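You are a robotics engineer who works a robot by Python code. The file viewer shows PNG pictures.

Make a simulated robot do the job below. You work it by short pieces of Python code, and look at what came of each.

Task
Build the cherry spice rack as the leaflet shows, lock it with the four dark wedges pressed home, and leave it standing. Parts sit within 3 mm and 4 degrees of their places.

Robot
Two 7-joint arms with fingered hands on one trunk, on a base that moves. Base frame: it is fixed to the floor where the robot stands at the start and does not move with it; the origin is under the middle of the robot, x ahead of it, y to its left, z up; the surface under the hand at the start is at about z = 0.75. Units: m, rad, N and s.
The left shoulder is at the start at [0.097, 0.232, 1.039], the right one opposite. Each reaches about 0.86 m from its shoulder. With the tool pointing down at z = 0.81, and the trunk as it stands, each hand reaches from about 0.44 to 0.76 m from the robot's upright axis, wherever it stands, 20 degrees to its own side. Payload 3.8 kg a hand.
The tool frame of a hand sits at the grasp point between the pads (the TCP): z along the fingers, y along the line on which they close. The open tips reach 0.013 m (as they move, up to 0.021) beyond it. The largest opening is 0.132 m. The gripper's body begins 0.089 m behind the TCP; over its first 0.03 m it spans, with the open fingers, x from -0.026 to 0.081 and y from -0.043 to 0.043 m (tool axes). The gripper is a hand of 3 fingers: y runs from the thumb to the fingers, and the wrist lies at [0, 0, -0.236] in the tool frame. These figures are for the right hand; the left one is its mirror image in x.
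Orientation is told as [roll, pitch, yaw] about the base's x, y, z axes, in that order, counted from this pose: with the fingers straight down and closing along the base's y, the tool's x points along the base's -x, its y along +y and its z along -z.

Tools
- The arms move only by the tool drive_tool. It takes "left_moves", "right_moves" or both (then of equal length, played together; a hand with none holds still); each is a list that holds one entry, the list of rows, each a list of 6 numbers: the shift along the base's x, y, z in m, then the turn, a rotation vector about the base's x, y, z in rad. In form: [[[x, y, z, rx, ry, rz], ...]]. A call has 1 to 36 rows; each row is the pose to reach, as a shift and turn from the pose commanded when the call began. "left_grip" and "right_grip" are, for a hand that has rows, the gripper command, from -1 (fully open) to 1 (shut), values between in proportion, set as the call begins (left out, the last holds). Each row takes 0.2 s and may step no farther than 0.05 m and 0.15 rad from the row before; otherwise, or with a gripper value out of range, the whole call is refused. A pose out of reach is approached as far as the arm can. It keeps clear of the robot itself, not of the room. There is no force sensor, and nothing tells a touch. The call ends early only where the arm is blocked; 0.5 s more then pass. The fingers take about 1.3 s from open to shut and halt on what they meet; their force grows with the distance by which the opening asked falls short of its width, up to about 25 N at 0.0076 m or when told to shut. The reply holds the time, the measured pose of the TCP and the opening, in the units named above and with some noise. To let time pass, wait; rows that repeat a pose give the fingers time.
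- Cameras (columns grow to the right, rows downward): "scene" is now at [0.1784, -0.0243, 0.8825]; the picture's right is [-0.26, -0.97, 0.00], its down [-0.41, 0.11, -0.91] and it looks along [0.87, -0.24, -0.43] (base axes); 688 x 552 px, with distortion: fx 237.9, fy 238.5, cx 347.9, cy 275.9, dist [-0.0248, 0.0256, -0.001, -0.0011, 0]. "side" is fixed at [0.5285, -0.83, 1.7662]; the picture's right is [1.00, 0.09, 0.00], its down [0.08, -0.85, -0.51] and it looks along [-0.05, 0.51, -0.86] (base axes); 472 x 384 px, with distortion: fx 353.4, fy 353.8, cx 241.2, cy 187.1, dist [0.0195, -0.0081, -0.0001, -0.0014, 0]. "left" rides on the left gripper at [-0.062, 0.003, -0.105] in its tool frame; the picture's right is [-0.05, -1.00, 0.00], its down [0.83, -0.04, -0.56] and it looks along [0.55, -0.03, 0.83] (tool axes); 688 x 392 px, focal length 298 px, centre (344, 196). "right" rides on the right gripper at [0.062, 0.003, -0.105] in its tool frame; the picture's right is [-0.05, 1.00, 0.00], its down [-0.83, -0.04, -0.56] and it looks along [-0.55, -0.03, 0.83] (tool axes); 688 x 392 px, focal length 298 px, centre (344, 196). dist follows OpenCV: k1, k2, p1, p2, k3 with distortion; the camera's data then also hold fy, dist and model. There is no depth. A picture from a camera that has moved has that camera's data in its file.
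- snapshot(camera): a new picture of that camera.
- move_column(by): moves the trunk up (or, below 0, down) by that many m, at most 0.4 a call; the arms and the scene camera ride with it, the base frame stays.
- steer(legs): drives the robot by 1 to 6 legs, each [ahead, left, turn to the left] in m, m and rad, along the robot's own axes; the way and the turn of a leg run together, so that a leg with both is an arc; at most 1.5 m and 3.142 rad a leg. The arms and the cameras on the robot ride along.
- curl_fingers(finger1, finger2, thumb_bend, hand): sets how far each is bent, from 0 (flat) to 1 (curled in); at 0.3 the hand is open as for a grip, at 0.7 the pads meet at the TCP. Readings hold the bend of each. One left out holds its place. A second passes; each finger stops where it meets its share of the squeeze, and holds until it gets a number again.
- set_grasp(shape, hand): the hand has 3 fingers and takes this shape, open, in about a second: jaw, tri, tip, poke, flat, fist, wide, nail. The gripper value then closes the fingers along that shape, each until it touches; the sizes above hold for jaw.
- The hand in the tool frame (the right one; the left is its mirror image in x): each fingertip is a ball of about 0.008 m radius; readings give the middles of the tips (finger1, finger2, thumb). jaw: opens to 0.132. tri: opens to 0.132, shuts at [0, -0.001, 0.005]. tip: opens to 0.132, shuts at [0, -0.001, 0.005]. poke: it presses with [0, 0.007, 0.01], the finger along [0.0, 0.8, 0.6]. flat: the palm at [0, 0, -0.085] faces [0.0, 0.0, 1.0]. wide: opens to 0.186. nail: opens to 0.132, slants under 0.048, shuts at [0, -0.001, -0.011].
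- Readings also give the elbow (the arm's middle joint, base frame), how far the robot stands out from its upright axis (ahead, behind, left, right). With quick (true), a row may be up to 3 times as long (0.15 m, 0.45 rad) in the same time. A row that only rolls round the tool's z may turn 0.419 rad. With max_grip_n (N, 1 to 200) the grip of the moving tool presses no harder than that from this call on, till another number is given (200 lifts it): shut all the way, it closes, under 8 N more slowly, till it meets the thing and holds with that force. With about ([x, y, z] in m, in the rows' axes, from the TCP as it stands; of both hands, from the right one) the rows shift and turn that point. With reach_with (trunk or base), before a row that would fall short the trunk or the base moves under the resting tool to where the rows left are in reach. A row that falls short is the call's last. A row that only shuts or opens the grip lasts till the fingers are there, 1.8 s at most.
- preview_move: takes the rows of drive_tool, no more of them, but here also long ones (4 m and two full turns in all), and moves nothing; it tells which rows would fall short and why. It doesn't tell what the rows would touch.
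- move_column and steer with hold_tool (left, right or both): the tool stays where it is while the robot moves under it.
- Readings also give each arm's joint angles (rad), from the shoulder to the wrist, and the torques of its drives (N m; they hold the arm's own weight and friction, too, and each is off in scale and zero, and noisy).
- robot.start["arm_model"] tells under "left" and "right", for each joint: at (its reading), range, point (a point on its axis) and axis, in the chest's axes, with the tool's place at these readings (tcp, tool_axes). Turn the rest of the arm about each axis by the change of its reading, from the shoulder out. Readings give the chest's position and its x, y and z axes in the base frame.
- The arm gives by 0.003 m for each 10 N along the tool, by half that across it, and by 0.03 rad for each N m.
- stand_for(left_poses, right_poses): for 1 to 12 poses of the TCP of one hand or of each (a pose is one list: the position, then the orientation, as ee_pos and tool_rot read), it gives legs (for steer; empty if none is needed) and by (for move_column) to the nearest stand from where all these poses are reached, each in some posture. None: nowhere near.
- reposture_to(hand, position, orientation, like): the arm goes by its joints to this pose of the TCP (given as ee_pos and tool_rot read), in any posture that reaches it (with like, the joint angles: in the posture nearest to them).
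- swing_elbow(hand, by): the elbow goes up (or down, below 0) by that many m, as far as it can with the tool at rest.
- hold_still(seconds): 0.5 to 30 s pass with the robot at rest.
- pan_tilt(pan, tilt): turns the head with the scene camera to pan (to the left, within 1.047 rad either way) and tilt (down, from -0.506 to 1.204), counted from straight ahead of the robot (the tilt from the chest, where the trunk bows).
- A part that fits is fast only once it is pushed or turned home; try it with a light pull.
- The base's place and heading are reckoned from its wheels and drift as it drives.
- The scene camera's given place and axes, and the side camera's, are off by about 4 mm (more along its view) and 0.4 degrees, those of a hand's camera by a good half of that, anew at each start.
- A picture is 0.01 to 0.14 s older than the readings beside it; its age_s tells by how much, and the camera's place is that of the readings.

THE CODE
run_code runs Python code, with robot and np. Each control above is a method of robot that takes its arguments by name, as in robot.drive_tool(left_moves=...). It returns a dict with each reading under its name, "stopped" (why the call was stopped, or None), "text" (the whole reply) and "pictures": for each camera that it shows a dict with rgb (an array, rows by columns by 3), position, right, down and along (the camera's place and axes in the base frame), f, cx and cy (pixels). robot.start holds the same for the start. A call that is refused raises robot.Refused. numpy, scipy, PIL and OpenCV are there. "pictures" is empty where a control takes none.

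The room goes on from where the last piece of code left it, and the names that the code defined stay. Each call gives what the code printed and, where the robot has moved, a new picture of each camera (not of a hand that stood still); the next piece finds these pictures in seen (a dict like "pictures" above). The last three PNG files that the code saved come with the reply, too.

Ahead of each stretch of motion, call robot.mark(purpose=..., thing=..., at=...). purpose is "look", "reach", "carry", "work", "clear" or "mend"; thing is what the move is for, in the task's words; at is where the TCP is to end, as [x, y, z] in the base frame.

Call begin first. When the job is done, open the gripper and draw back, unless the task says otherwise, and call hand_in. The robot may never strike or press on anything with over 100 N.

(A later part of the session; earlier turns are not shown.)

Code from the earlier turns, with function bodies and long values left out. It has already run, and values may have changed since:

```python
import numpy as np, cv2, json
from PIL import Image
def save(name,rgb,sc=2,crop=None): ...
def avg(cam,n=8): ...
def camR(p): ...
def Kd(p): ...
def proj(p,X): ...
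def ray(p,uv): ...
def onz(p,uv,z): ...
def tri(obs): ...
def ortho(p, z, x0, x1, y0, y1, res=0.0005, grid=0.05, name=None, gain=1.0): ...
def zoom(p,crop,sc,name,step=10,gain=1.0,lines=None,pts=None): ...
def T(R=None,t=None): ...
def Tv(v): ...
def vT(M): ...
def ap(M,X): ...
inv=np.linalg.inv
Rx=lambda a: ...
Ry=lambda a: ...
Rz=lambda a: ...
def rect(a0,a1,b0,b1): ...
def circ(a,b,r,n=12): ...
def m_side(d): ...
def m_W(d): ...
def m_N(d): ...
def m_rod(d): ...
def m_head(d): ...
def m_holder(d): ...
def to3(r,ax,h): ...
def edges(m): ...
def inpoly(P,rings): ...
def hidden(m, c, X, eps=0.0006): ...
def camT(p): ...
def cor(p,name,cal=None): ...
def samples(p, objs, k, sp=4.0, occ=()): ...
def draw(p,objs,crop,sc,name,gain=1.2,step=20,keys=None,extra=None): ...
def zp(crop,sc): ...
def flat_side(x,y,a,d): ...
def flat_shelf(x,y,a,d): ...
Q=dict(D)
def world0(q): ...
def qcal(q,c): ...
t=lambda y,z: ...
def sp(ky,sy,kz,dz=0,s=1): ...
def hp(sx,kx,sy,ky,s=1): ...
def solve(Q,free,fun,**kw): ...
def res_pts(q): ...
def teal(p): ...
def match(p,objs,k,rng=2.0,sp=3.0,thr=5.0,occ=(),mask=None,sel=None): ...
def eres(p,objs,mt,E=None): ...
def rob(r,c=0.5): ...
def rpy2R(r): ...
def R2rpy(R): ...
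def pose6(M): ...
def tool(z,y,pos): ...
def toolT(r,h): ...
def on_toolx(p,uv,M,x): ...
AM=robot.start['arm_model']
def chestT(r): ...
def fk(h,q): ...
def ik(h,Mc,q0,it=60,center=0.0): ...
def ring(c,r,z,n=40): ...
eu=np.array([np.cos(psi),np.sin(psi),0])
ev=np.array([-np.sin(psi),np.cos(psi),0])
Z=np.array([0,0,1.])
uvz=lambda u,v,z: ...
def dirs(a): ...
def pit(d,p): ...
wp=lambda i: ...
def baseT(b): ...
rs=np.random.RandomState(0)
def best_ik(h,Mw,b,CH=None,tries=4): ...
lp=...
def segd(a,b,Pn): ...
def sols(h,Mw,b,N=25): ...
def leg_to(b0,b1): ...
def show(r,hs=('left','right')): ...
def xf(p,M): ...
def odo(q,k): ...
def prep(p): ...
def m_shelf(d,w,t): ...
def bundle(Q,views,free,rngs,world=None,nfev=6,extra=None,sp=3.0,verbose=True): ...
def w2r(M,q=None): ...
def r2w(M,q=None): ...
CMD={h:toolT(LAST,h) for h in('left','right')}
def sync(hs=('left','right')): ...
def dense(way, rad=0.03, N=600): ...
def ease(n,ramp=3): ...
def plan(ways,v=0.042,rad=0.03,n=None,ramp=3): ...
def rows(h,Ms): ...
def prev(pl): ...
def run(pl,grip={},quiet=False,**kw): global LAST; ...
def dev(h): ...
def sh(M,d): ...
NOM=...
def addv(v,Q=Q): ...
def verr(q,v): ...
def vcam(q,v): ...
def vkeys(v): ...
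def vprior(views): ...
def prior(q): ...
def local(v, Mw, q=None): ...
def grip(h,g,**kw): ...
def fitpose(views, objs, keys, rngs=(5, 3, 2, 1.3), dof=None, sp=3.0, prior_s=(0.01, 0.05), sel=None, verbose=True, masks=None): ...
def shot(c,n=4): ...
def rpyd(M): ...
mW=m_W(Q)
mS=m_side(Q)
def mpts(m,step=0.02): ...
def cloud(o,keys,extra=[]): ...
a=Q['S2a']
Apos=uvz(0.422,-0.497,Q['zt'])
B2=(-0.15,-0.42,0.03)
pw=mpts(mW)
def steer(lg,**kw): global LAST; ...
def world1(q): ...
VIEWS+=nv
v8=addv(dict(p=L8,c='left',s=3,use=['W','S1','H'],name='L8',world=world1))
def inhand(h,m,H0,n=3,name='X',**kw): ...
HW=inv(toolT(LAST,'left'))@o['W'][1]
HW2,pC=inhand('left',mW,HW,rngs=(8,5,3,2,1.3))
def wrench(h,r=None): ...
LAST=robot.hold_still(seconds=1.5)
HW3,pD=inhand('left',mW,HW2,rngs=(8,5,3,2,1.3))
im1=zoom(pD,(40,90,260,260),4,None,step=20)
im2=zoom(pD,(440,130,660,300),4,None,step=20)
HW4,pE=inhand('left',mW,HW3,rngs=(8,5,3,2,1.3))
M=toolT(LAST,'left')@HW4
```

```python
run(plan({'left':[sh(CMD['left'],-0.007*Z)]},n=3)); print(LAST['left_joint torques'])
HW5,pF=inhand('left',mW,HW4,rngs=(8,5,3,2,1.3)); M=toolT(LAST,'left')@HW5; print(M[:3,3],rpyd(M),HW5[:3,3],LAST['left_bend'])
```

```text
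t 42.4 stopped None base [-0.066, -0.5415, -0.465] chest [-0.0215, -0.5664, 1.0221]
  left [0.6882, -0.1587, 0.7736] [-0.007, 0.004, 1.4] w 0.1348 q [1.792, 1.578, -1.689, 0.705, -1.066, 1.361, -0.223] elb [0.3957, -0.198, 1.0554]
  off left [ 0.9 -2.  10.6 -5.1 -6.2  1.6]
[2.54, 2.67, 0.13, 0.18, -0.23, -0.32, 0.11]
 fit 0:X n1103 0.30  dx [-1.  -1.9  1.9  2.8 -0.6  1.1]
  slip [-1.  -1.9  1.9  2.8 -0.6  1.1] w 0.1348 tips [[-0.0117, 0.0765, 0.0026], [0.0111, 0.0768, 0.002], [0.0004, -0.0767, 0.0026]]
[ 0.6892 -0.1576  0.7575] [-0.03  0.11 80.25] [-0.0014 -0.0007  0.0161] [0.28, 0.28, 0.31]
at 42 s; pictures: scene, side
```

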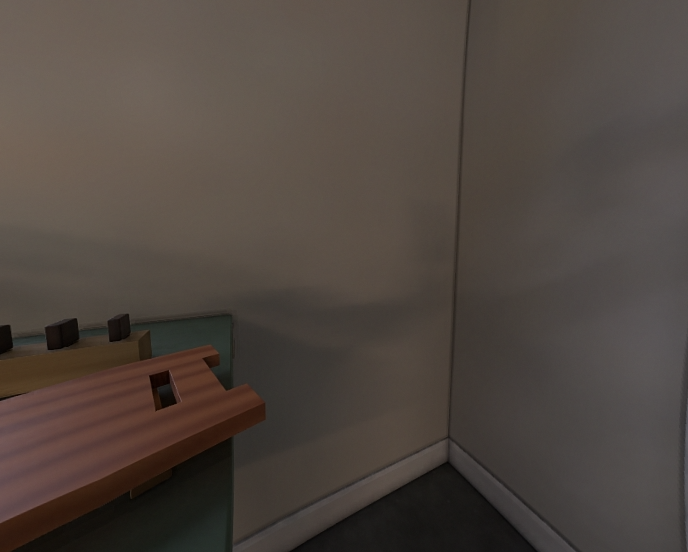

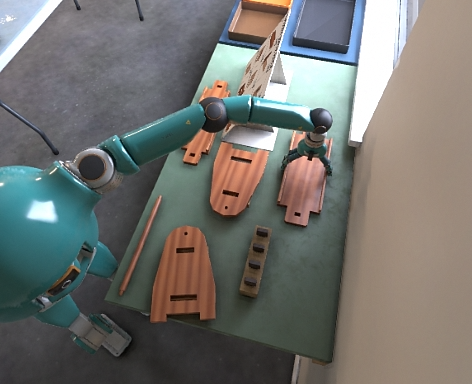

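```python
Wr=toolT(LAST,'left')@HW5; eW,nW=dirs(np.arctan2(Wr[1,0],Wr[0,0]))
g1=tool(-Z,-nW,[0.6882,-0.1570,0.7730])
run(plan({'left':[g1]},n=2))
g2=tool(-Z,-nW,[0.6880,-0.1565,0.7712])
run({'left':[g1,g1,g2,g2]},grip={'left':-0.66}); print(LAST['left_fingertips'])
p=shot('left',3); o=fitpose([p],{'W':(mW,Wr)},['W'],dof=[[.01,.01,.002,.003,.003,.05]]); Wr=o['W'][1]; print(Wr[:3,3],rpyd(Wr),(inv(toolT(LAST,'left'))@Wr)[:3,3])
grip('left',1.0); print(LAST['left_joint torques'])
HW0,pA=inhand('left',mW,inv(toolT(LAST,'left'))@Wr); print(HW0[:3,3])
im1=zoom(pA,(40,90,260,260),4,None,step=20); im2=zoom(pA,(440,130,660,300),4,None,step=20); Image.fromarray(np.hstack([im1,im2])).save('a.png')
```

```text
t 43.1 stopped None base [-0.066, -0.5415, -0.465] chest [-0.0198, -0.5641, 1.0221]
  left [0.6893, -0.1575, 0.7738] [-0.006, 0.004, 1.398] w 0.1346 q [1.799, 1.583, -1.688, 0.712, -1.073, 1.365, -0.22] elb [0.3968, -0.1974, 1.0556]
  off left [ 1.1 -0.5  0.8 -5.  -5.2 -2.6]
t 44.9 stopped None base [-0.066, -0.5415, -0.465] chest [-0.0195, -0.5639, 1.0222]
  left [0.6888, -0.1579, 0.771] [-0.004, 0.003, 1.398] w 0.1526 q [1.789, 1.576, -1.686, 0.705, -1.07, 1.361, -0.223] elb [0.3952, -0.1971, 1.055]
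  off left [ 0.8 -1.4 -0.2 -3.6 -3.4 -2.7]
[[-0.0118, 0.0847, -0.002], [0.0126, 0.0858, -0.0022], [-0.0001, -0.0871, -0.0029]]
 fit 0:W n1170 0.34  dx [-0.1  0.5  0.7 -0.5 -1.8 -3.5]
[ 0.6887 -0.1576  0.7582] [-0.06  0.01 80.05] [-0.0003  0.0002  0.0128]
t 46.4 stopped None base [-0.066, -0.5415, -0.465] chest [-0.0198, -0.564, 1.0223]
  left [0.6906, -0.1582, 0.7705] [-0.006, 0.003, 1.398] w 0.1361 q [1.791, 1.58, -1.686, 0.709, -1.07, 1.36, -0.222] elb [0.3974, -0.1979, 1.0546]
  off left [ 2.6 -1.7 -0.7 -4.  -5.4 -2.6]
  tips [[-0.0118, 0.0777, 0.0024], [0.0124, 0.0781, 0.0028], [-0.0002, -0.0771, 0.0024]] [0.27, 0.27, 0.31]
[8.22, 6.34, 3.88, -1.86, 0.0, -0.2, 0.04]
 fit 0:X n1059 0.25  dx [  1.4   0.5   0.2 -12.1   1.6  -0.7]
  slip [  1.4   0.5   0.2 -12.1   1.6  -0.7] w 0.1361 tips [[-0.0118, 0.0777, 0.0024], [0.0124, 0.0781, 0.0028], [-0.0002, -0.0771, 0.0024]]
[-0.0016  0.0025  0.0121]
at 46 s; pictures: scene, side, a.png
```

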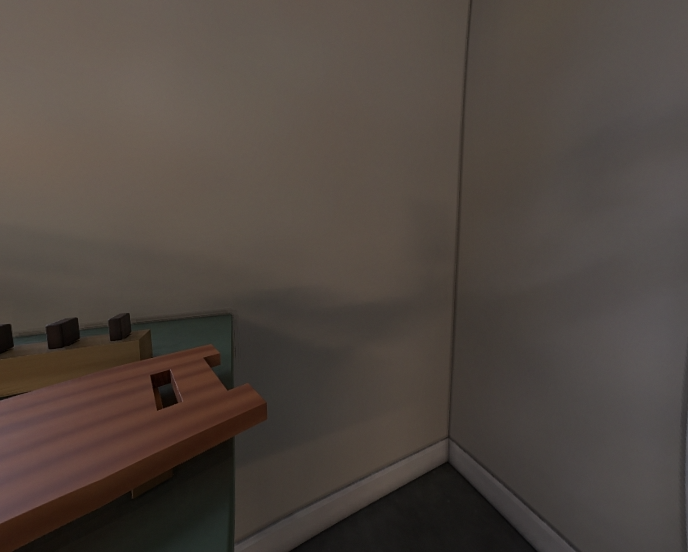

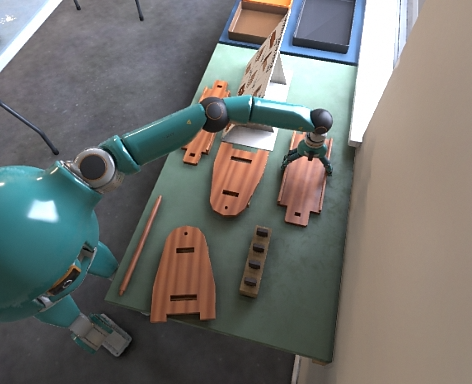

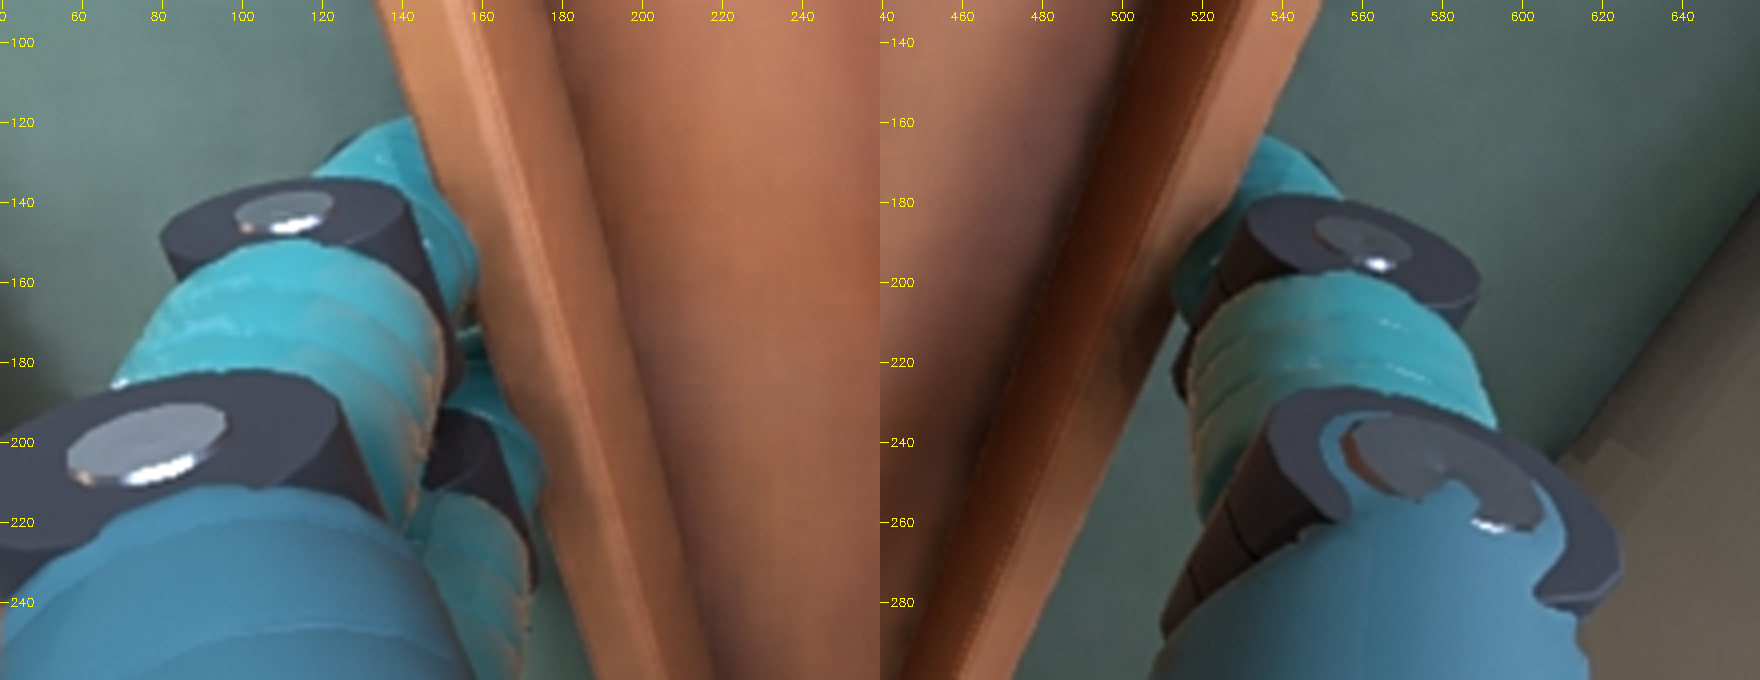

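```python
robot.mark(purpose="carry",thing="wide shelf",at=[0.315,-0.36,0.82])
run(plan({'left':[sh(CMD['left'],0.012*Z)]},n=3)); print(LAST['left_joint torques'])
HW1,pB=inhand('left',mW,HW0,rngs=(8,5,3,2,1.3)); print(HW1[:3,3])
LAST=robot.hold_still(seconds=2.0)
HW2,pC=inhand('left',mW,HW1); print(HW2[:3,3]); M=toolT(LAST,'left')@HW2; print(M[:3,3],rpyd(M))
Image.fromarray(np.vstack([pA['rgb'],pB['rgb'],pC['rgb']])).save('a.png')
```

```text
t 48.1 stopped None base [-0.066, -0.5415, -0.465] chest [-0.0201, -0.564, 1.0212]
  left [0.6886, -0.1566, 0.7832] [-0.004, 0.003, 1.398] w 0.136 q [1.817, 1.595, -1.681, 0.723, -1.093, 1.384, -0.213] elb [0.3927, -0.1959, 1.0583]
  off left [ 0.6 -0.1  0.  -3.6 -3.4 -2.7]
[10.18, 7.66, 4.71, -2.85, -0.04, -0.1, -0.01]
 fit 0:X n823 0.13  dx [  7.9   0.4   3.5  24.9 -10.9   2.7]
  slip [  7.9   0.4   3.5  24.9 -10.9   2.7] w 0.136 tips [[-0.0118, 0.0777, 0.0024], [0.0117, 0.0777, 0.0029], [-0.0002, -0.0771, 0.0024]]
[-0.0095  0.0029  0.0085]
 fit 0:X n835 0.13  dx [-0.   0.2 -0.  -1.6  1.   0.6]
  slip [-0.   0.2 -0.  -1.6  1.   0.6] w 0.136 tips [[-0.0118, 0.0777, 0.0024], [0.0117, 0.0777, 0.0029], [-0.0002, -0.0771, 0.0024]]
[-0.0095  0.0031  0.0086]
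[ 0.6876 -0.1468  0.7748] [ 0.87 -0.53 80.15]
at 50 s; pictures: scene, left, side, a.png
```

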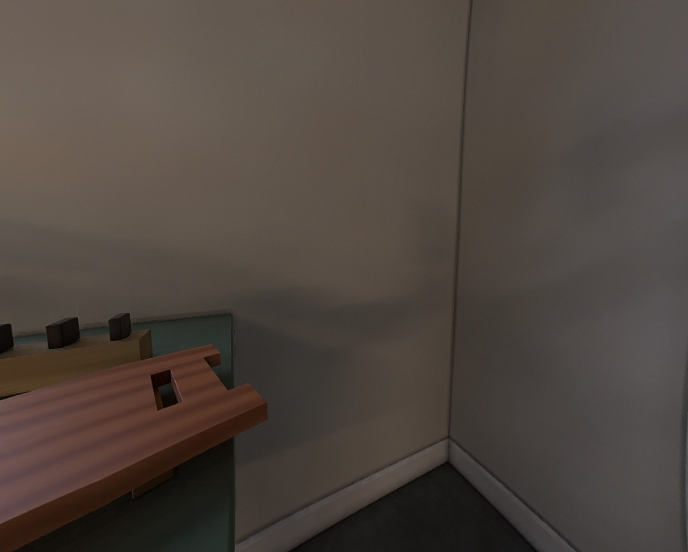

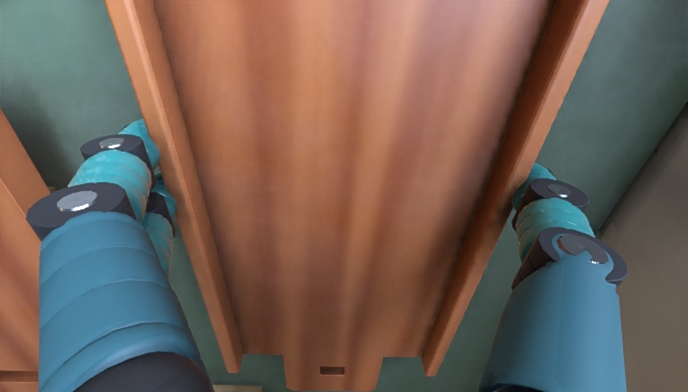

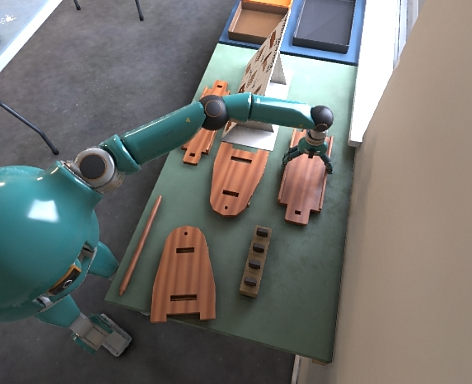

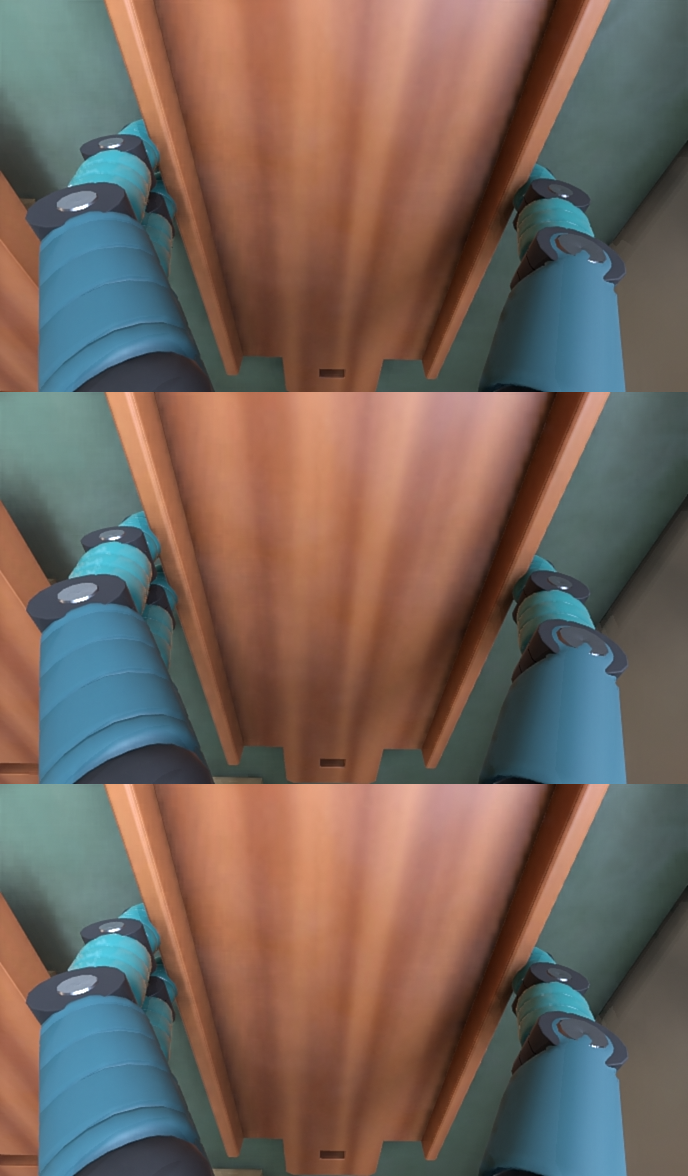

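```python
def selshelf(w): return lambda X:~((np.abs(X[:,1])<w-0.002)&(np.abs(X[:,1])>w-0.011)&(np.abs(X[:,0])<0.146))
SEL={'W':selshelf(0.0695),'N':selshelf(0.0496)}
HW,pC=inhand('left',mW,HW0,name='W',rngs=(3,2,1.3),sel=SEL); print(HW[:3,3])
c0=CMD['left']
run(plan({'left':[sh(c0,0.025*Z-0.022*eu-0.025*ev),sh(c0,0.08*Z-0.028*eu-0.04*ev)]},v=0.014,rad=0.02,ramp=3))
HW1,pD=inhand('left',mW,HW,name='W',rngs=(3,2,1.3),sel=SEL)
```

```text
fit 0:W n318 0.17  dx [ -1.7  -0.8   1.    8.  -26.8  15.2]
  slip [ -1.7  -0.8   1.    8.  -26.8  15.2] w 0.136 tips [[-0.0118, 0.0777, 0.0024], [0.0117, 0.0777, 0.0029], [-0.0002, -0.0771, 0.0024]]
[0.0001 0.0018 0.0111]
t 52.6 stopped None base [-0.066, -0.5415, -0.465] chest [-0.0201, -0.5641, 1.0212]
  left [0.6546, -0.1923, 0.8631] [-0.003, 0.002, 1.397] w 0.136 q [2.009, 1.785, -1.587, 1.082, -1.278, 1.541, 0.03] elb [0.3546, -0.1574, 1.0996]
  off left [ 0.7 -0.9 -0.1 -2.5 -2.6 -3.7]
 fit 0:W n313 0.19  dx [  0.1  -0.4  -0.5  14.5   6.4 -21.3]
  slip [  0.1  -0.4  -0.5  14.5   6.4 -21.3] w 0.136 tips [[-0.0118, 0.0777, 0.0024], [0.0117, 0.0777, 0.0029], [-0.0002, -0.0771, 0.0024]]
at 53 s; pictures: scene, left, side
```

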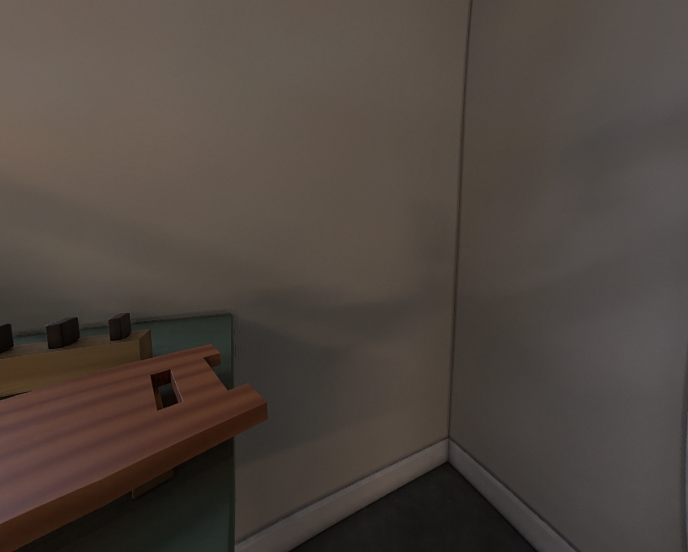

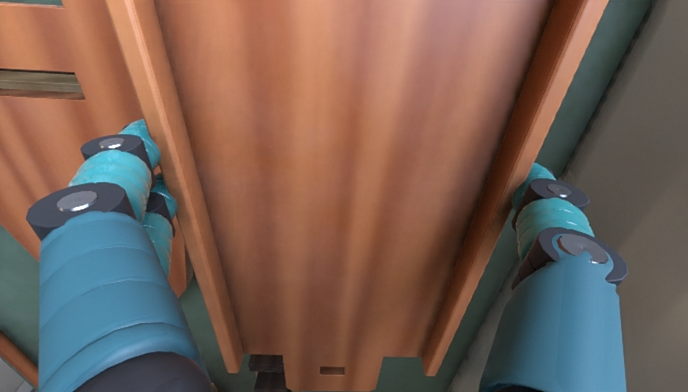

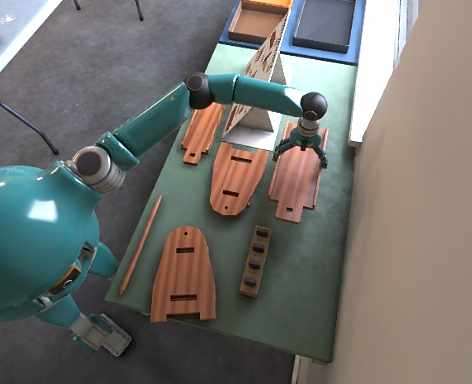

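```python
def shift(p0,p1,box):
    x0,y0,x1,y1=box; a_=cv2.cvtColor(p0['rgb'],cv2.COLOR_RGB2GRAY).astype(np.float32); b_=cv2.cvtColor(p1['rgb'],cv2.COLOR_RGB2GRAY).astype(np.float32)
    m=12; X0,Y0=max(0,x0-m),max(0,y0-m); rr=cv2.matchTemplate(b_[Y0:y1+m,X0:x1+m],a_[y0:y1,x0:x1],cv2.TM_CCOEFF_NORMED); j,i=np.unravel_index(rr.argmax(),rr.shape)
    return (int(i+X0-x0),int(j+Y0-y0),round(float(rr.max()),2))
HWn=T(np.diag([-1.,1,-1]),[0,0.002,0.0125]); HW=HWn
b0=LAST['robot x, y, heading']; B2r=w2r(baseT(B2)); lg=leg_to(b0,(B2r[0,3],B2r[1,3],np.arctan2(B2r[1,0],B2r[0,0])))
Wwait=T(Rz(a),[0.285,-0.17,0.87]); Hc=baseT(b0)@inv(baseT(B2))@Wwait@inv(HW); Hc=tool(-Z,Hc[:3,1]*[1,1,0],Hc[:3,3])
pl=plan({'left':[sh(CMD['left'],0.019*Z-0.04*eu-0.18*ev),Hc]},v=0.026,rad=0.05,ramp=4)
tree=cloud(world1(Q),['S1','S2','H','w0','w1','w2','w3','N'],[lp]); print([round(tree.query(ap(r2w(M@HW),pw))[0].min(),3) for M in pl['left']])
run(pl); pE=shot('left',2); print(shift(pD,pE,(310,360,355,380)),shift(pD,pE,(500,20,575,50)))
```

```text
[np.float64(0.035), np.float64(0.029), np.float64(0.024), np.float64(0.027), np.float64(0.029), np.float64(0.032), np.float64(0.034), np.float64(0.037), np.float64(0.038), np.float64(0.04), np.float64(0.04), np.float64(0.04), np.float64(0.043), np.float64(0.04), np.float64(0.04), np.float64(0.04), np.float64(0.04), np.float64(0.04), np.float64(0.04), np.float64(0.04)]
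t 56.9 stopped None base [-0.066, -0.5415, -0.465] chest [-0.0203, -0.5644, 1.0199]
  left [0.4379, -0.5291, 0.8814] [-0.001, -0.004, 1.214] w 0.1359 q [2.271, 1.522, -1.485, 2.117, -1.267, 1.527, 1.187] elb [0.4012, -0.2325, 1.1248]
  off left [ 0.5 -0.2 -1.1  3.4 -2.3  2.9]
(0, -1, 0.93) (-2, -3, 0.99)
at 57 s; pictures: scene, left, side
```

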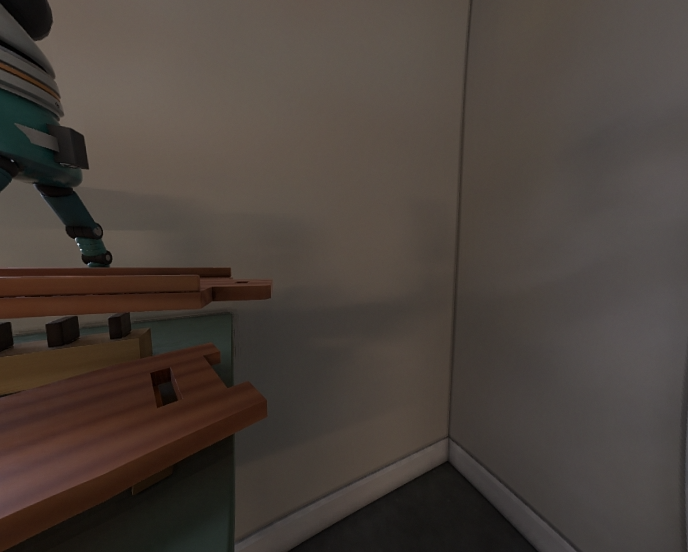

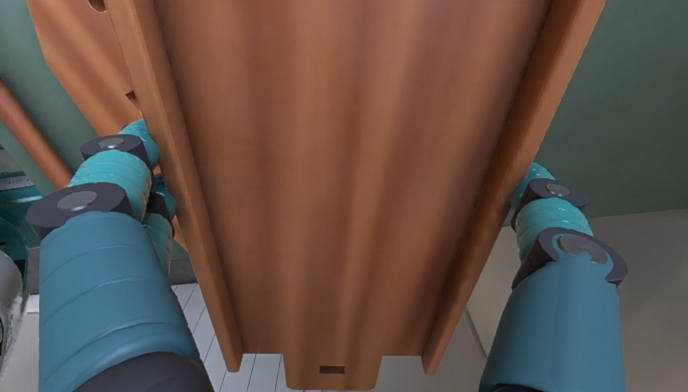

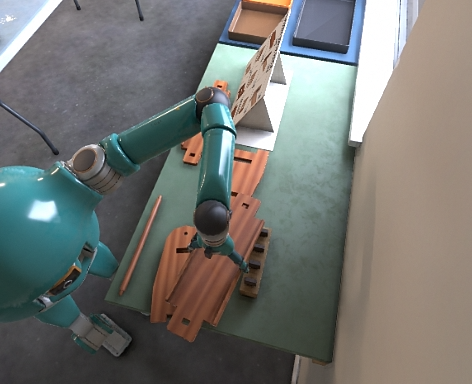

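```python
steer(lg)
pF=shot('left',3); print(shift(pE,pF,(310,360,355,380)),shift(pE,pF,(500,20,575,50)),LAST['left_fingertips'])
```

```text
t 59.0 stopped None base [-0.15, -0.42, 0.025] chest [-0.1002, -0.4157, 1.0199]
  left [0.2881, -0.1686, 0.8809] [0.0, -0.001, 1.707] w 0.1358 q [2.271, 1.524, -1.485, 2.115, -1.265, 1.527, 1.187] elb [0.1144, 0.0772, 1.1248]
  right [0.1374, -0.8347, 1.0622] [-0.001, 0.0, 0.023] w 0.1319 q [1.538, 2.503, -0.548, 2.002, -0.763, 1.836, 1.861] elb [-0.1389, -0.9017, 1.1994]
[-0.1  3.3 -1.6  1.   0.1  5.9] [ 1.3  2.3 -0.   2.   0.   1. ]
(1, -1, 0.91) (-5, 12, 0.93) [[-0.0125, 0.0778, 0.0026], [0.0116, 0.0782, 0.0044], [-0.0005, -0.0764, 0.0034]]
at 59 s; pictures: scene, right, left, side
```

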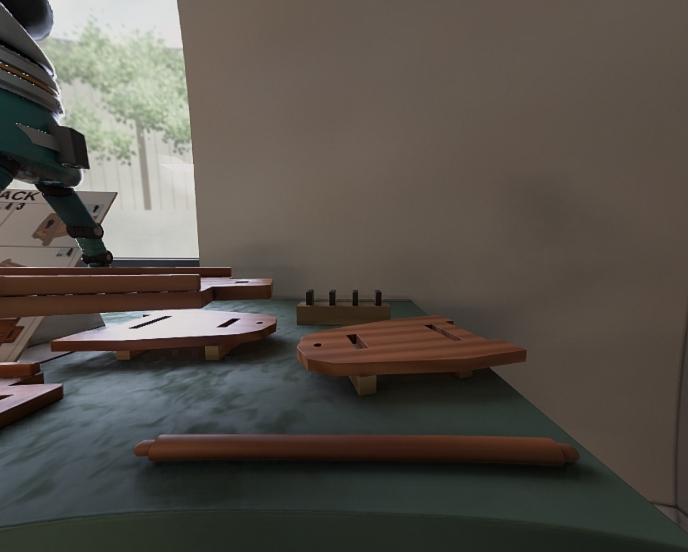

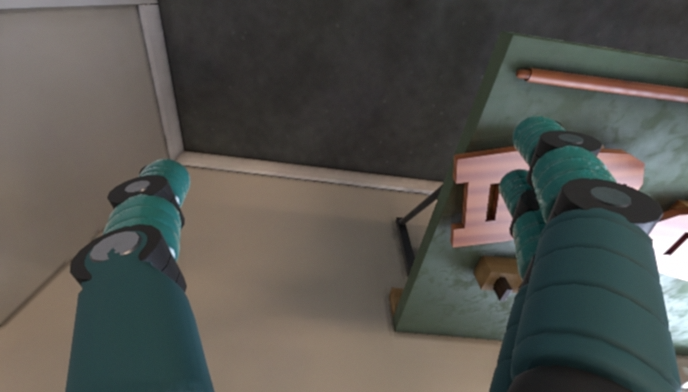

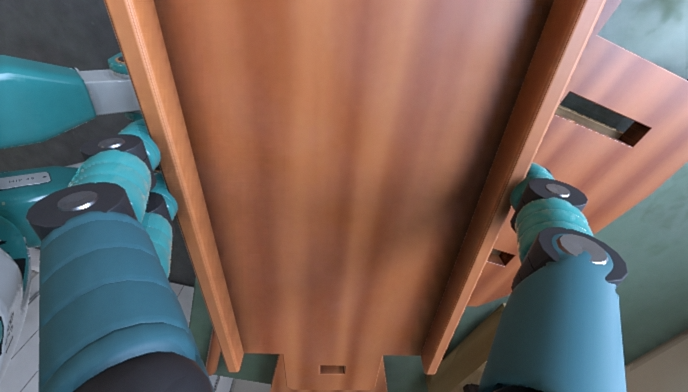

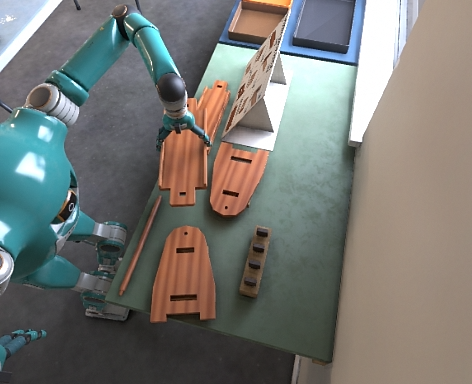

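```python
sync(); STAND=4; Q.update(o4x=Q['o2x'],o4y=Q['o2y'],o4a=Q['o2a'])
C10=prep(avg('scene',8)); R10=prep(avg('right',6))
def world2(q):
    o=world0(q); del o['W']; return o
nv=[addv(dict(p=C10,c='scene',s=4,use=['S1','S2','rod','H','w0','w1','w2','w3','N'],name='C10',world=world2)),addv(dict(p=R10,c='right',s=4,use=['S2','rod','H'],name='R10',world=world2))]
bundle(Q,nv,['o4x','o4y','o4a'],(8,5,3,2)); print(Q['o4x'],Q['o4y'],Q['o4a'])
VIEWS+=nv+[v8]
bundle(Q,VIEWS,[k for k in Q if k not in NOM and k not in('Ww','Nw','lipw','liph')],(2,1.3),extra=vprior(VIEWS),sp=5,nfev=5,verbose=False)
print({k:round(float(v)*1000,1) for k,v in Q.items() if '_' not in k and k not in NOM})
for v in VIEWS: print(v['name'],(verr(Q,v)*1000).round(1))
```

```text
C10 S1 293 0.21 | C10 S2 310 0.24 | C10 rod 320 0.39 | C10 H 82 0.21 | C10 w0 16 0.25 | C10 w1 18 0.38 | C10 w2 13 0.12 | C10 w3 18 0.31 | C10 N 151 0.52 | R10 S2 226 0.41 | R10 rod 151 0.63 | R10 H 55 0.61 | 
-0.001971560740256703 -0.0014143578267245636 0.0033402704516428184
{'sl1': 36.3, 'sl2': 26.1, 'slh': 7.7, 'Ww': 69.5, 'Nw': 49.6, 'Wt': 35.9, 'Nt': 25.8, 'lipw': 6.7, 'liph': 13.5, 'h0': 15.3, 'h1': 28.0, 'hw': 9.4, 'ww': 16.1, 'wt': 5.5, 'wh': 29.8, 'zt': 750.8, 'S2x': 355.4, 'S2y': -668.2, 'S2a': 1706.6, 'S1x': 471.8, 'S1y': -86.3, 'S1a': -1733.5, 'Nx': 317.6, 'Ny': 48.2, 'Na': 1411.9, 'Wx': 689.7, 'Wy': -142.4, 'Wa': 1402.3, 'Rx': 187.6, 'Ry': -451.4, 'Ra': 1427.1, 'Hx': 537.7, 'Hy': -484.3, 'Ha': 1410.6, 'scene0': -0.7, 'scene1': 2.9, 'scene2': -6.2, 'scene3': -0.6, 'scene4': 7.2, 'scene5': 1.4, 'side0': -1.4, 'side1': 1.1, 'side2': -1.8, 'side3': -2.9, 'side4': 0.4, 'side5': 3.0, 'left0': -0.6, 'left1': 1.4, 'left2': -0.8, 'left3': 0.3, 'left4': 2.3, 'left5': -1.3, 'right0': -0.4, 'right1': 0.8, 'right2': 1.9, 'right3':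 -0.8, 'right4': -0.0, 'right5': -1.0, 'o1x': -2.6, 'o1y': 2.2, 'o1a': 8.0, 'o2x': 1.6, 'o2y': 0.0, 'o2a': -0.8, 'W2x': 684.1, 'W2y': -149.6, 'W2a': 1409.5, 'o3x': -5.6, 'o3y': 0.5, 'o3a': 10.8, 'o4x': -1.3, 'o4y': -0.4, 'o4a': 1.4}
R0 [ 0.  -0.1  0.3  0.2  1.  -0.7]
Lf0 [-0.   0.3 -0.5 -0.6  0.3 -1. ]
S0 [0. 0. 0. 0. 0. 0.]
C0 [ 0.1  0.1  0.1 -0.1  0.4 -0.1]
C1 [-0.6  0.3  0.2  0.2 -0.5  0.8]
C2 [ 0.3 -0.2  0.2 -0.1  0.5 -0.1]
C3 [ 0.3  0.2 -0.4  0.5  0.1 -0.3]
L3 [-0.7  0.1 -0.2 -0.4 -1.6 -0.5]
L4 [ 0.3 -0.4  0.8  1.5  1.7  0.3]
C6 [-0.1 -0.2 -0.3 -0.5  0.   0. ]
L6 [ 0.2 -0.1  0.4 -0.8  0.4 -0.1]
R6 [-0.   0.2  0.1 -0.4 -0.4  0. ]
S6 [0. 0. 0. 0. 0. 0.]
L7 [ 0.1  0.4 -0.3  0.   0.   0.5]
C10 [-0.1 -0.2 -0.2 -0.1  0.  -0.2]
R10 [-0.1  0.2  0.1 -0.3 -0.6  0.1]
L8 [-0.   0.  -0.4  0.4  0.4  0.2]
at 59 s; pictures: none, as the robot has not moved
```

```python
def swivel_sols(h,M,N=30):
    C=chestT(LAST); Mc=inv(C)@M; rg=np.array(AM[h]['range']); out=[]
    for t_ in range(N):
        q0=rs.uniform(rg[:,0],rg[:,1]); q0[:4]=np.array([1.9,1.6,-1.3,1.6])+rs.randn(4)*.3
        q,ep,er,P=ik(h,Mc,q0,it=50)
        if ep<1e-3 and er<5e-3: out.append((q,ap(C,P)))
    return out
W0=world2(Q); a=Q['S2a']; e,n=dirs(a); eH,nH=dirs(Q['Ha']); e1,n1=dirs(Q['S1a']+np.pi)
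wp=lambda i:W0['w%d'%i][1][:3,3]+0.02*Z
KP={'right':{'S2':tool(-Z,n,ap(W0['S2'][1],[0,0,.15])),'S2 camdown':tool(-Z,-n,ap(W0['S2'][1],[0,0,.15])),'mid':tool(pit(e,.8),n,Apos+.17*Z),'A':tool(e,n,Apos+.15*Z),'A camdown':tool(e,-n,Apos+.15*Z),'w3':tool(pit(eH,.15),nH,wp(3)),'wl':tool(pit(e,.15),n,Apos-.02*e+.085*Z)},
    'left':{'S1':tool(-Z,n1,ap(W0['S1'][1],[0,0,.15])),'B':tool(-e,n,Apos+.35*e+.15*Z),'wl':tool(pit(-e,.15),n,Apos+.335*e+.085*Z)}}
for h in KP:
    for k,M in KP[h].items():
        so=swivel_sols(h,M); print(h,k)
        for sg in(1,-1):
            s2=sorted([s_ for s_ in so if s_[0][5]*sg>0],key=lambda s_:s_[1][3][2])
            for s_ in (s2[:1]+s2[len(s2)//2:len(s2)//2+1]+s2[-1:]): print('    ',s_[0].round(2),s_[1][3].round(2))
```

```text
right S2
     [ 1.69  0.95 -0.95  1.91 -1.7   1.76 -1.95] [ 0.24 -0.8   0.96]
     [ 2.18  1.07 -1.61  1.92 -1.44  1.32 -1.95] [ 0.24 -0.79  1.09]
     [ 2.83  0.74 -2.54  1.9  -0.81  0.68 -2.31] [ 0.2  -0.67  1.24]
     [ 1.62  0.9  -0.85  1.91  1.39 -1.84  1.18] [ 0.23 -0.79  0.94]
     [ 1.98  1.05 -1.35  1.92  1.61 -1.49  1.2 ] [ 0.24 -0.8   1.04]
     [ 2.4   1.04 -1.9   1.92  1.82 -1.13  1.15] [ 0.23 -0.77  1.14]
right S2 camdown
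     [ 1.58  0.86 -0.78  1.91 -1.79  1.9   1.16] [ 0.23 -0.78  0.93]
     [ 2.13  1.07 -1.54  1.92 -1.47  1.36  1.19] [ 0.24 -0.8   1.08]
     [ 2.75  0.83 -2.41  1.91 -0.97  0.77  0.95] [ 0.21 -0.7   1.22]
     [ 1.58  0.86 -0.79  1.91  1.36 -1.9  -1.98] [ 0.23 -0.79  0.93]
     [ 1.72  0.96 -0.99  1.92  1.46 -1.74 -1.95] [ 0.24 -0.8   0.97]
     [ 2.19  1.07 -1.63  1.93  1.71 -1.31 -1.95] [ 0.24 -0.79  1.09]
right mid
     [ 1.28  1.02 -0.09  1.83 -1.26  1.72 -2.25] [ 0.17 -0.86  0.9 ]
     [ 1.66  1.5  -0.88  1.86 -0.84  1.23 -2.53] [ 0.13 -0.92  1.05]
     [ 2.75  1.49 -2.29  1.85 -0.36  0.95 -2.97] [ 0.12 -0.88  1.17]
     [ 1.47  1.39 -0.58  1.84  2.18 -1.35  0.71] [ 0.14 -0.91  1.  ]
     [ 1.89  1.55 -1.18  1.86  2.4  -1.15  0.53] [ 0.13 -0.91  1.08]
     [ 2.14  1.57 -1.49  1.87  2.49 -1.09  0.45] [ 0.13 -0.91  1.1 ]
right A
     [ 0.91  1.1  -0.24  1.66 -0.51  1.24 -2.97] [ 0.09 -0.9   0.87]
     [ 1.47  1.49 -1.23  1.69  0.15  1.14  2.74] [ 0.12 -0.93  1.01]
     [ 2.01  1.49 -1.96  1.69  0.42  1.21  2.48] [ 0.15 -0.9   1.07]
     [ 0.94  1.18 -0.34  1.67  2.72 -1.2   0.09] [ 0.09 -0.91  0.89]
     [ 1.79  1.51 -1.66  1.69 -2.83 -1.17 -0.56] [ 0.14 -0.92  1.04]
     [ 2.36  1.35 -2.49  1.67 -2.48 -1.33 -0.87] [ 0.17 -0.87  1.11]
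right A camdown
     [ 1.18  1.41 -0.8   1.68 -0.06  1.13 -0.21] [ 0.11 -0.93  0.96]
     [ 1.76  1.51 -1.62  1.69  0.29  1.17 -0.54] [ 0.13 -0.92  1.04]
     [ 2.37  1.34 -2.51  1.67  0.67  1.34 -0.88] [ 0.17 -0.87  1.12]
     [ 0.91  1.1  -0.23  1.66  2.62 -1.24 -2.96] [ 0.09 -0.9   0.86]
     [ 1.8   1.51 -1.67  1.69 -2.83 -1.17  2.58] [ 0.14 -0.92  1.04]
     [ 2.18  1.44 -2.2   1.68 -2.62 -1.25  2.39] [ 0.16 -0.89  1.09]
right w3
     [ 1.27  0.61  0.1   0.92 -1.32  1.49 -2.97] [ 0.19 -0.76  0.83]
     [ 1.47  1.01 -0.96  0.93 -0.28  1.14  2.97] [ 0.2  -0.83  0.92]
     [ 2.01  0.98 -2.29  0.93  0.83  1.28  2.47] [ 0.24 -0.79  1.02]
     [ 1.45  1.   -0.92  0.93  2.82 -1.15 -0.15] [ 0.2  -0.83  0.91]
     [ 1.76  1.07 -1.67  0.94 -2.81 -1.15 -0.46] [ 0.22 -0.82  0.98]
     [ 1.91  1.04 -2.01  0.93 -2.53 -1.21 -0.58] [ 0.23 -0.81  1.  ]
right wl
     [ 0.88  0.61  0.27  1.59 -1.17  1.73 -2.7 ] [ 0.09 -0.8   0.76]
     [ 0.87  1.05 -0.2   1.59 -0.72  1.35 -2.97] [ 0.08 -0.9   0.85]
     [ 2.21  1.36 -2.38  1.6   0.5   1.25  2.29] [ 0.17 -0.88  1.09]
     [ 1.    1.29 -0.57  1.6   2.74 -1.2  -0.08] [ 0.1  -0.92  0.92]
     [ 2.03  1.43 -2.09  1.61 -2.79 -1.19 -0.72] [ 0.16 -0.9   1.06]
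     [ 2.29  1.3  -2.53  1.6  -2.55 -1.29 -0.92] [ 0.19 -0.86  1.1 ]
left S1
     [ 2.05 -0.35  1.46  1.42  1.84  1.79  2.37] [ 0.19 -0.38  0.96]
     [ 1.97  0.99 -1.34  1.42 -1.52  1.51 -2.46] [ 0.23 -0.03  1.03]
     [ 2.51  0.88 -2.26  1.41 -0.92  1.03 -2.64] [ 0.23 -0.09  1.15]
     [ 1.71  0.87 -0.86  1.41  1.33 -1.78  0.66] [ 0.23 -0.04  0.96]
     [ 1.97  0.99 -1.34  1.42  1.62 -1.51  0.68] [ 0.23 -0.03  1.03]
     [ 2.61  0.79 -2.48  1.41  2.44 -0.93  0.39] [ 0.22 -0.12  1.18]
left B
     [ 0.53  0.99  0.2   1.93 -0.72  1.15 -2.78] [-0.02  0.09  0.82]
     [ 1.53  1.78 -1.5   1.97  0.41  1.01  2.43] [0.03 0.13 1.06]
     [ 2.24  1.73 -2.32  1.96  0.53  1.07  2.29] [0.05 0.12 1.1 ]
     [ 0.53  0.98  0.2   1.93  2.42 -1.15  0.37] [-0.02  0.09  0.82]
     [ 1.4   1.78 -1.35  1.97 -2.75 -1.   -0.68] [0.03 0.13 1.06]
     [ 1.94  1.77 -1.96  1.97 -2.68 -1.03 -0.78] [0.04 0.12 1.08]
left wl
     [ 0.59  0.68  0.31  1.92 -1.14  1.42 -2.62] [-0.02  0.02  0.75]
     [ 0.99  1.65 -0.9   1.95  0.1   0.83  2.63] [0.03 0.13 1.01]
     [ 2.33  1.57 -2.54  1.93  0.61  0.98  2.13] [0.09 0.09 1.1 ]
     [ 0.58  1.4  -0.28  1.92  2.79 -0.87 -0.1 ] [-0.01  0.13  0.93]
     [ 1.58  1.7  -1.61  1.96 -2.83 -0.87 -0.73] [0.05 0.12 1.05]
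     [ 2.32  1.58 -2.53  1.93 -2.54 -0.98 -1.01] [0.09 0.09 1.1 ]
at 59 s; pictures: none, as the robot has not moved
```

```python
GZ=0.152
S2r=w2r(W0['S2'][1]); e2=S2r[:3,2]; n2=np.cross(e2,Z)
gS=tool(-Z,-n2,ap(S2r,[0,0,GZ])); pre=sh(gS,0.07*Z); print(gS[:3,3])
robot.mark(purpose="reach",thing="first side",at=list(map(float,gS[:3,3])))
LAST=robot.set_grasp(shape='wide',hand='right')
pl=plan({'right':[T(Rz(-0.35)@pre[:3,:3],pre[:3,3]+[-0.02,-0.05,0.06]),pre]},rad=0.06); prev(pl)
run(pl,grip={'right':-0.83}); print(LAST['right_fingertips'],LAST['left_grip_width'])
R11=prep(avg('right',5)); p=cor(R11,'right',qcal(Q,'right'))
o=fitpose([p],{'S':(mS,S2r)},['S'],dof=[[.002,.01,.01,.05,.003,.003]]); S2m=o['S'][1]; print(vT(inv(S2r)@S2m))
draw(p,o,(0,0,688,392),2,'a.png');
```

```text
[ 0.3354 -0.5176  0.7803]
15 rows: every row is in reach
right fingertips at the last pose, as now bent (base frame): [[0.236, -0.544, 0.862], [0.233, -0.52, 0.862], [0.436, -0.504, 0.865]]
t 63.6 stopped None base [-0.1502, -0.4198, 0.025] chest [-0.0998, -0.4161, 1.0225]
  right [0.3348, -0.5167, 0.8484] [-0.002, 0.004, 1.708] w 0.1706 q [1.936, 1.021, -1.075, 1.906, -1.496, 1.73, 1.216] elb [0.2404, -0.7963, 1.0376]
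  off right [-0.6  0.9 -1.9 -3.7 -2.5  2.8]
[[0.0117, 0.0932, -0.0066], [-0.0109, 0.0928, -0.0066], [-0.0006, -0.0941, -0.009]] 0.1355
 fit 0:S n314 0.07  dx [ 0.2  0.4 -2.  -0.2 -0.4 -0.1]
[ 0.0002  0.0004 -0.002  -0.0002 -0.0004 -0.0001]
at 64 s; pictures: scene, right, side, a.png
```

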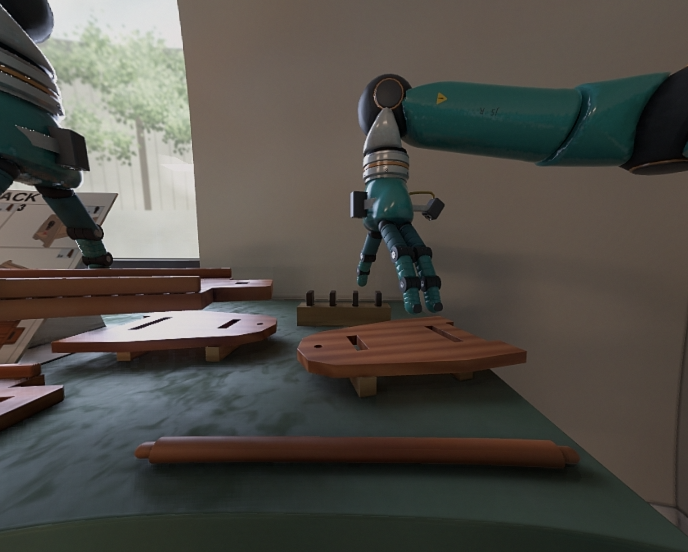

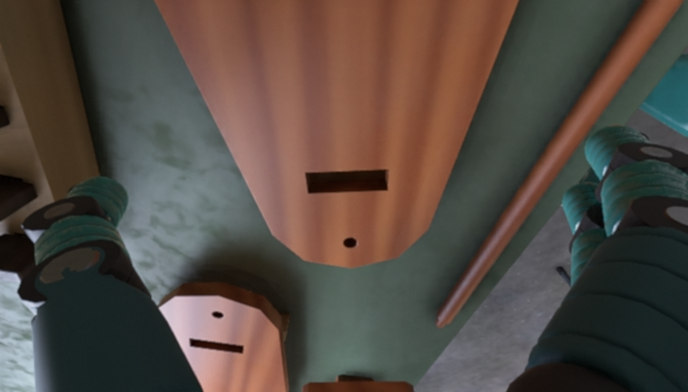

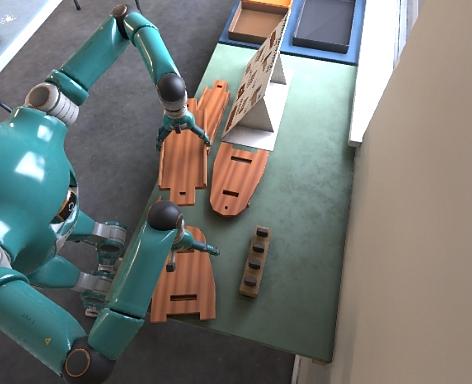

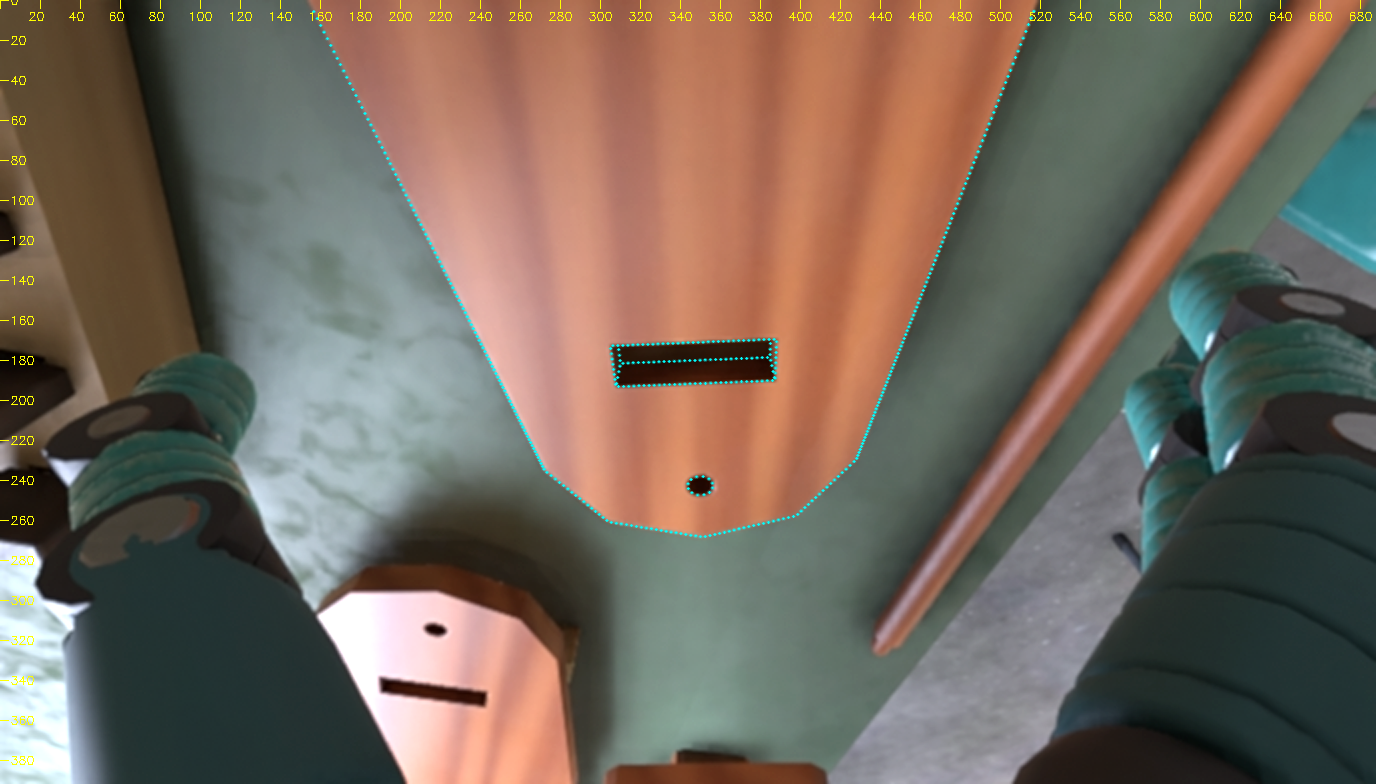

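```python
VIEWS.append(addv(dict(p=R11,c='right',s=4,use=['S2','S1','rod'],name='R11',world=world2)))
e2=S2m[:3,2]*[1,1,0]; e2/=np.linalg.norm(e2); n2=np.cross(e2,Z)
gS=tool(-Z,-n2,ap(S2m,[0,0,GZ])); gS[2,3]=0.7805
run(plan({'right':[gS]},v=0.025))
p=shot('right',3); o=fitpose([p],{'S':(mS,S2m)},['S'],rngs=(3,2,1.3)); S2m=o['S'][1]; print((inv(toolT(LAST,'right'))@S2m))
grip('right',1.0); print(LAST['right_joint torques'])
HA0,qA=inhand('right',mS,inv(toolT(LAST,'right'))@S2m,rngs=(4,3,2,1.3)); print(HA0)
```

```text
t 65.0 stopped None base [-0.1502, -0.4198, 0.025] chest [-0.0997, -0.4161, 1.0225]
  right [0.3374, -0.5196, 0.7819] [-0.001, 0.003, 1.707] w 0.1706 q [1.819, 1.005, -1.133, 1.92, -1.623, 1.632, 1.204] elb [0.2376, -0.7997, 1.0016]
  off right [ 1.3 -0.   1.4 -2.8 -1.4  2. ]
 fit 0:S n459 0.10  dx [-1.   0.8 -0.7  0.8  1.4 -1.4]
[[ 0.004   0.0012 -1.      0.1525]
 [ 0.0005 -1.     -0.0012  0.0008]
 [-1.     -0.0005 -0.004   0.0029]
 [ 0.      0.      0.      1.    ]]
t 66.5 stopped None base [-0.1502, -0.4198, 0.025] chest [-0.1001, -0.416, 1.0225]
  right [0.3359, -0.5181, 0.7826] [-0.001, 0.003, 1.707] w 0.1451 q [1.82, 1.005, -1.131, 1.922, -1.62, 1.634, 1.206] elb [0.2376, -0.7997, 1.0016]
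  off right [-0.2  1.5  2.1 -2.8 -1.4  2. ]
  tips [[0.0117, 0.0813, 0.001], [-0.012, 0.0758, 0.0026], [0.0005, -0.0809, 0.0008]] [0.23, 0.28, 0.22]
[14.44, 4.89, 4.91, 0.06, -0.43, 0.15, 0.01]
 fit 0:X n435 0.09  dx [ 0.9 -1.3  1.5 -2.5 -1.   3.1]
  slip [ 0.9 -1.3  1.5 -2.5 -1.   3.1] w 0.1451 tips [[0.0117, 0.0813, 0.001], [-0.012, 0.0758, 0.0026], [0.0005, -0.0809, 0.0008]]
[[ 0.003   0.0036 -1.      0.1527]
 [-0.0026 -1.     -0.0036  0.0008]
 [-1.      0.0026 -0.003   0.0027]
 [ 0.      0.      0.      1.    ]]
at 66 s; pictures: scene, right, side
```

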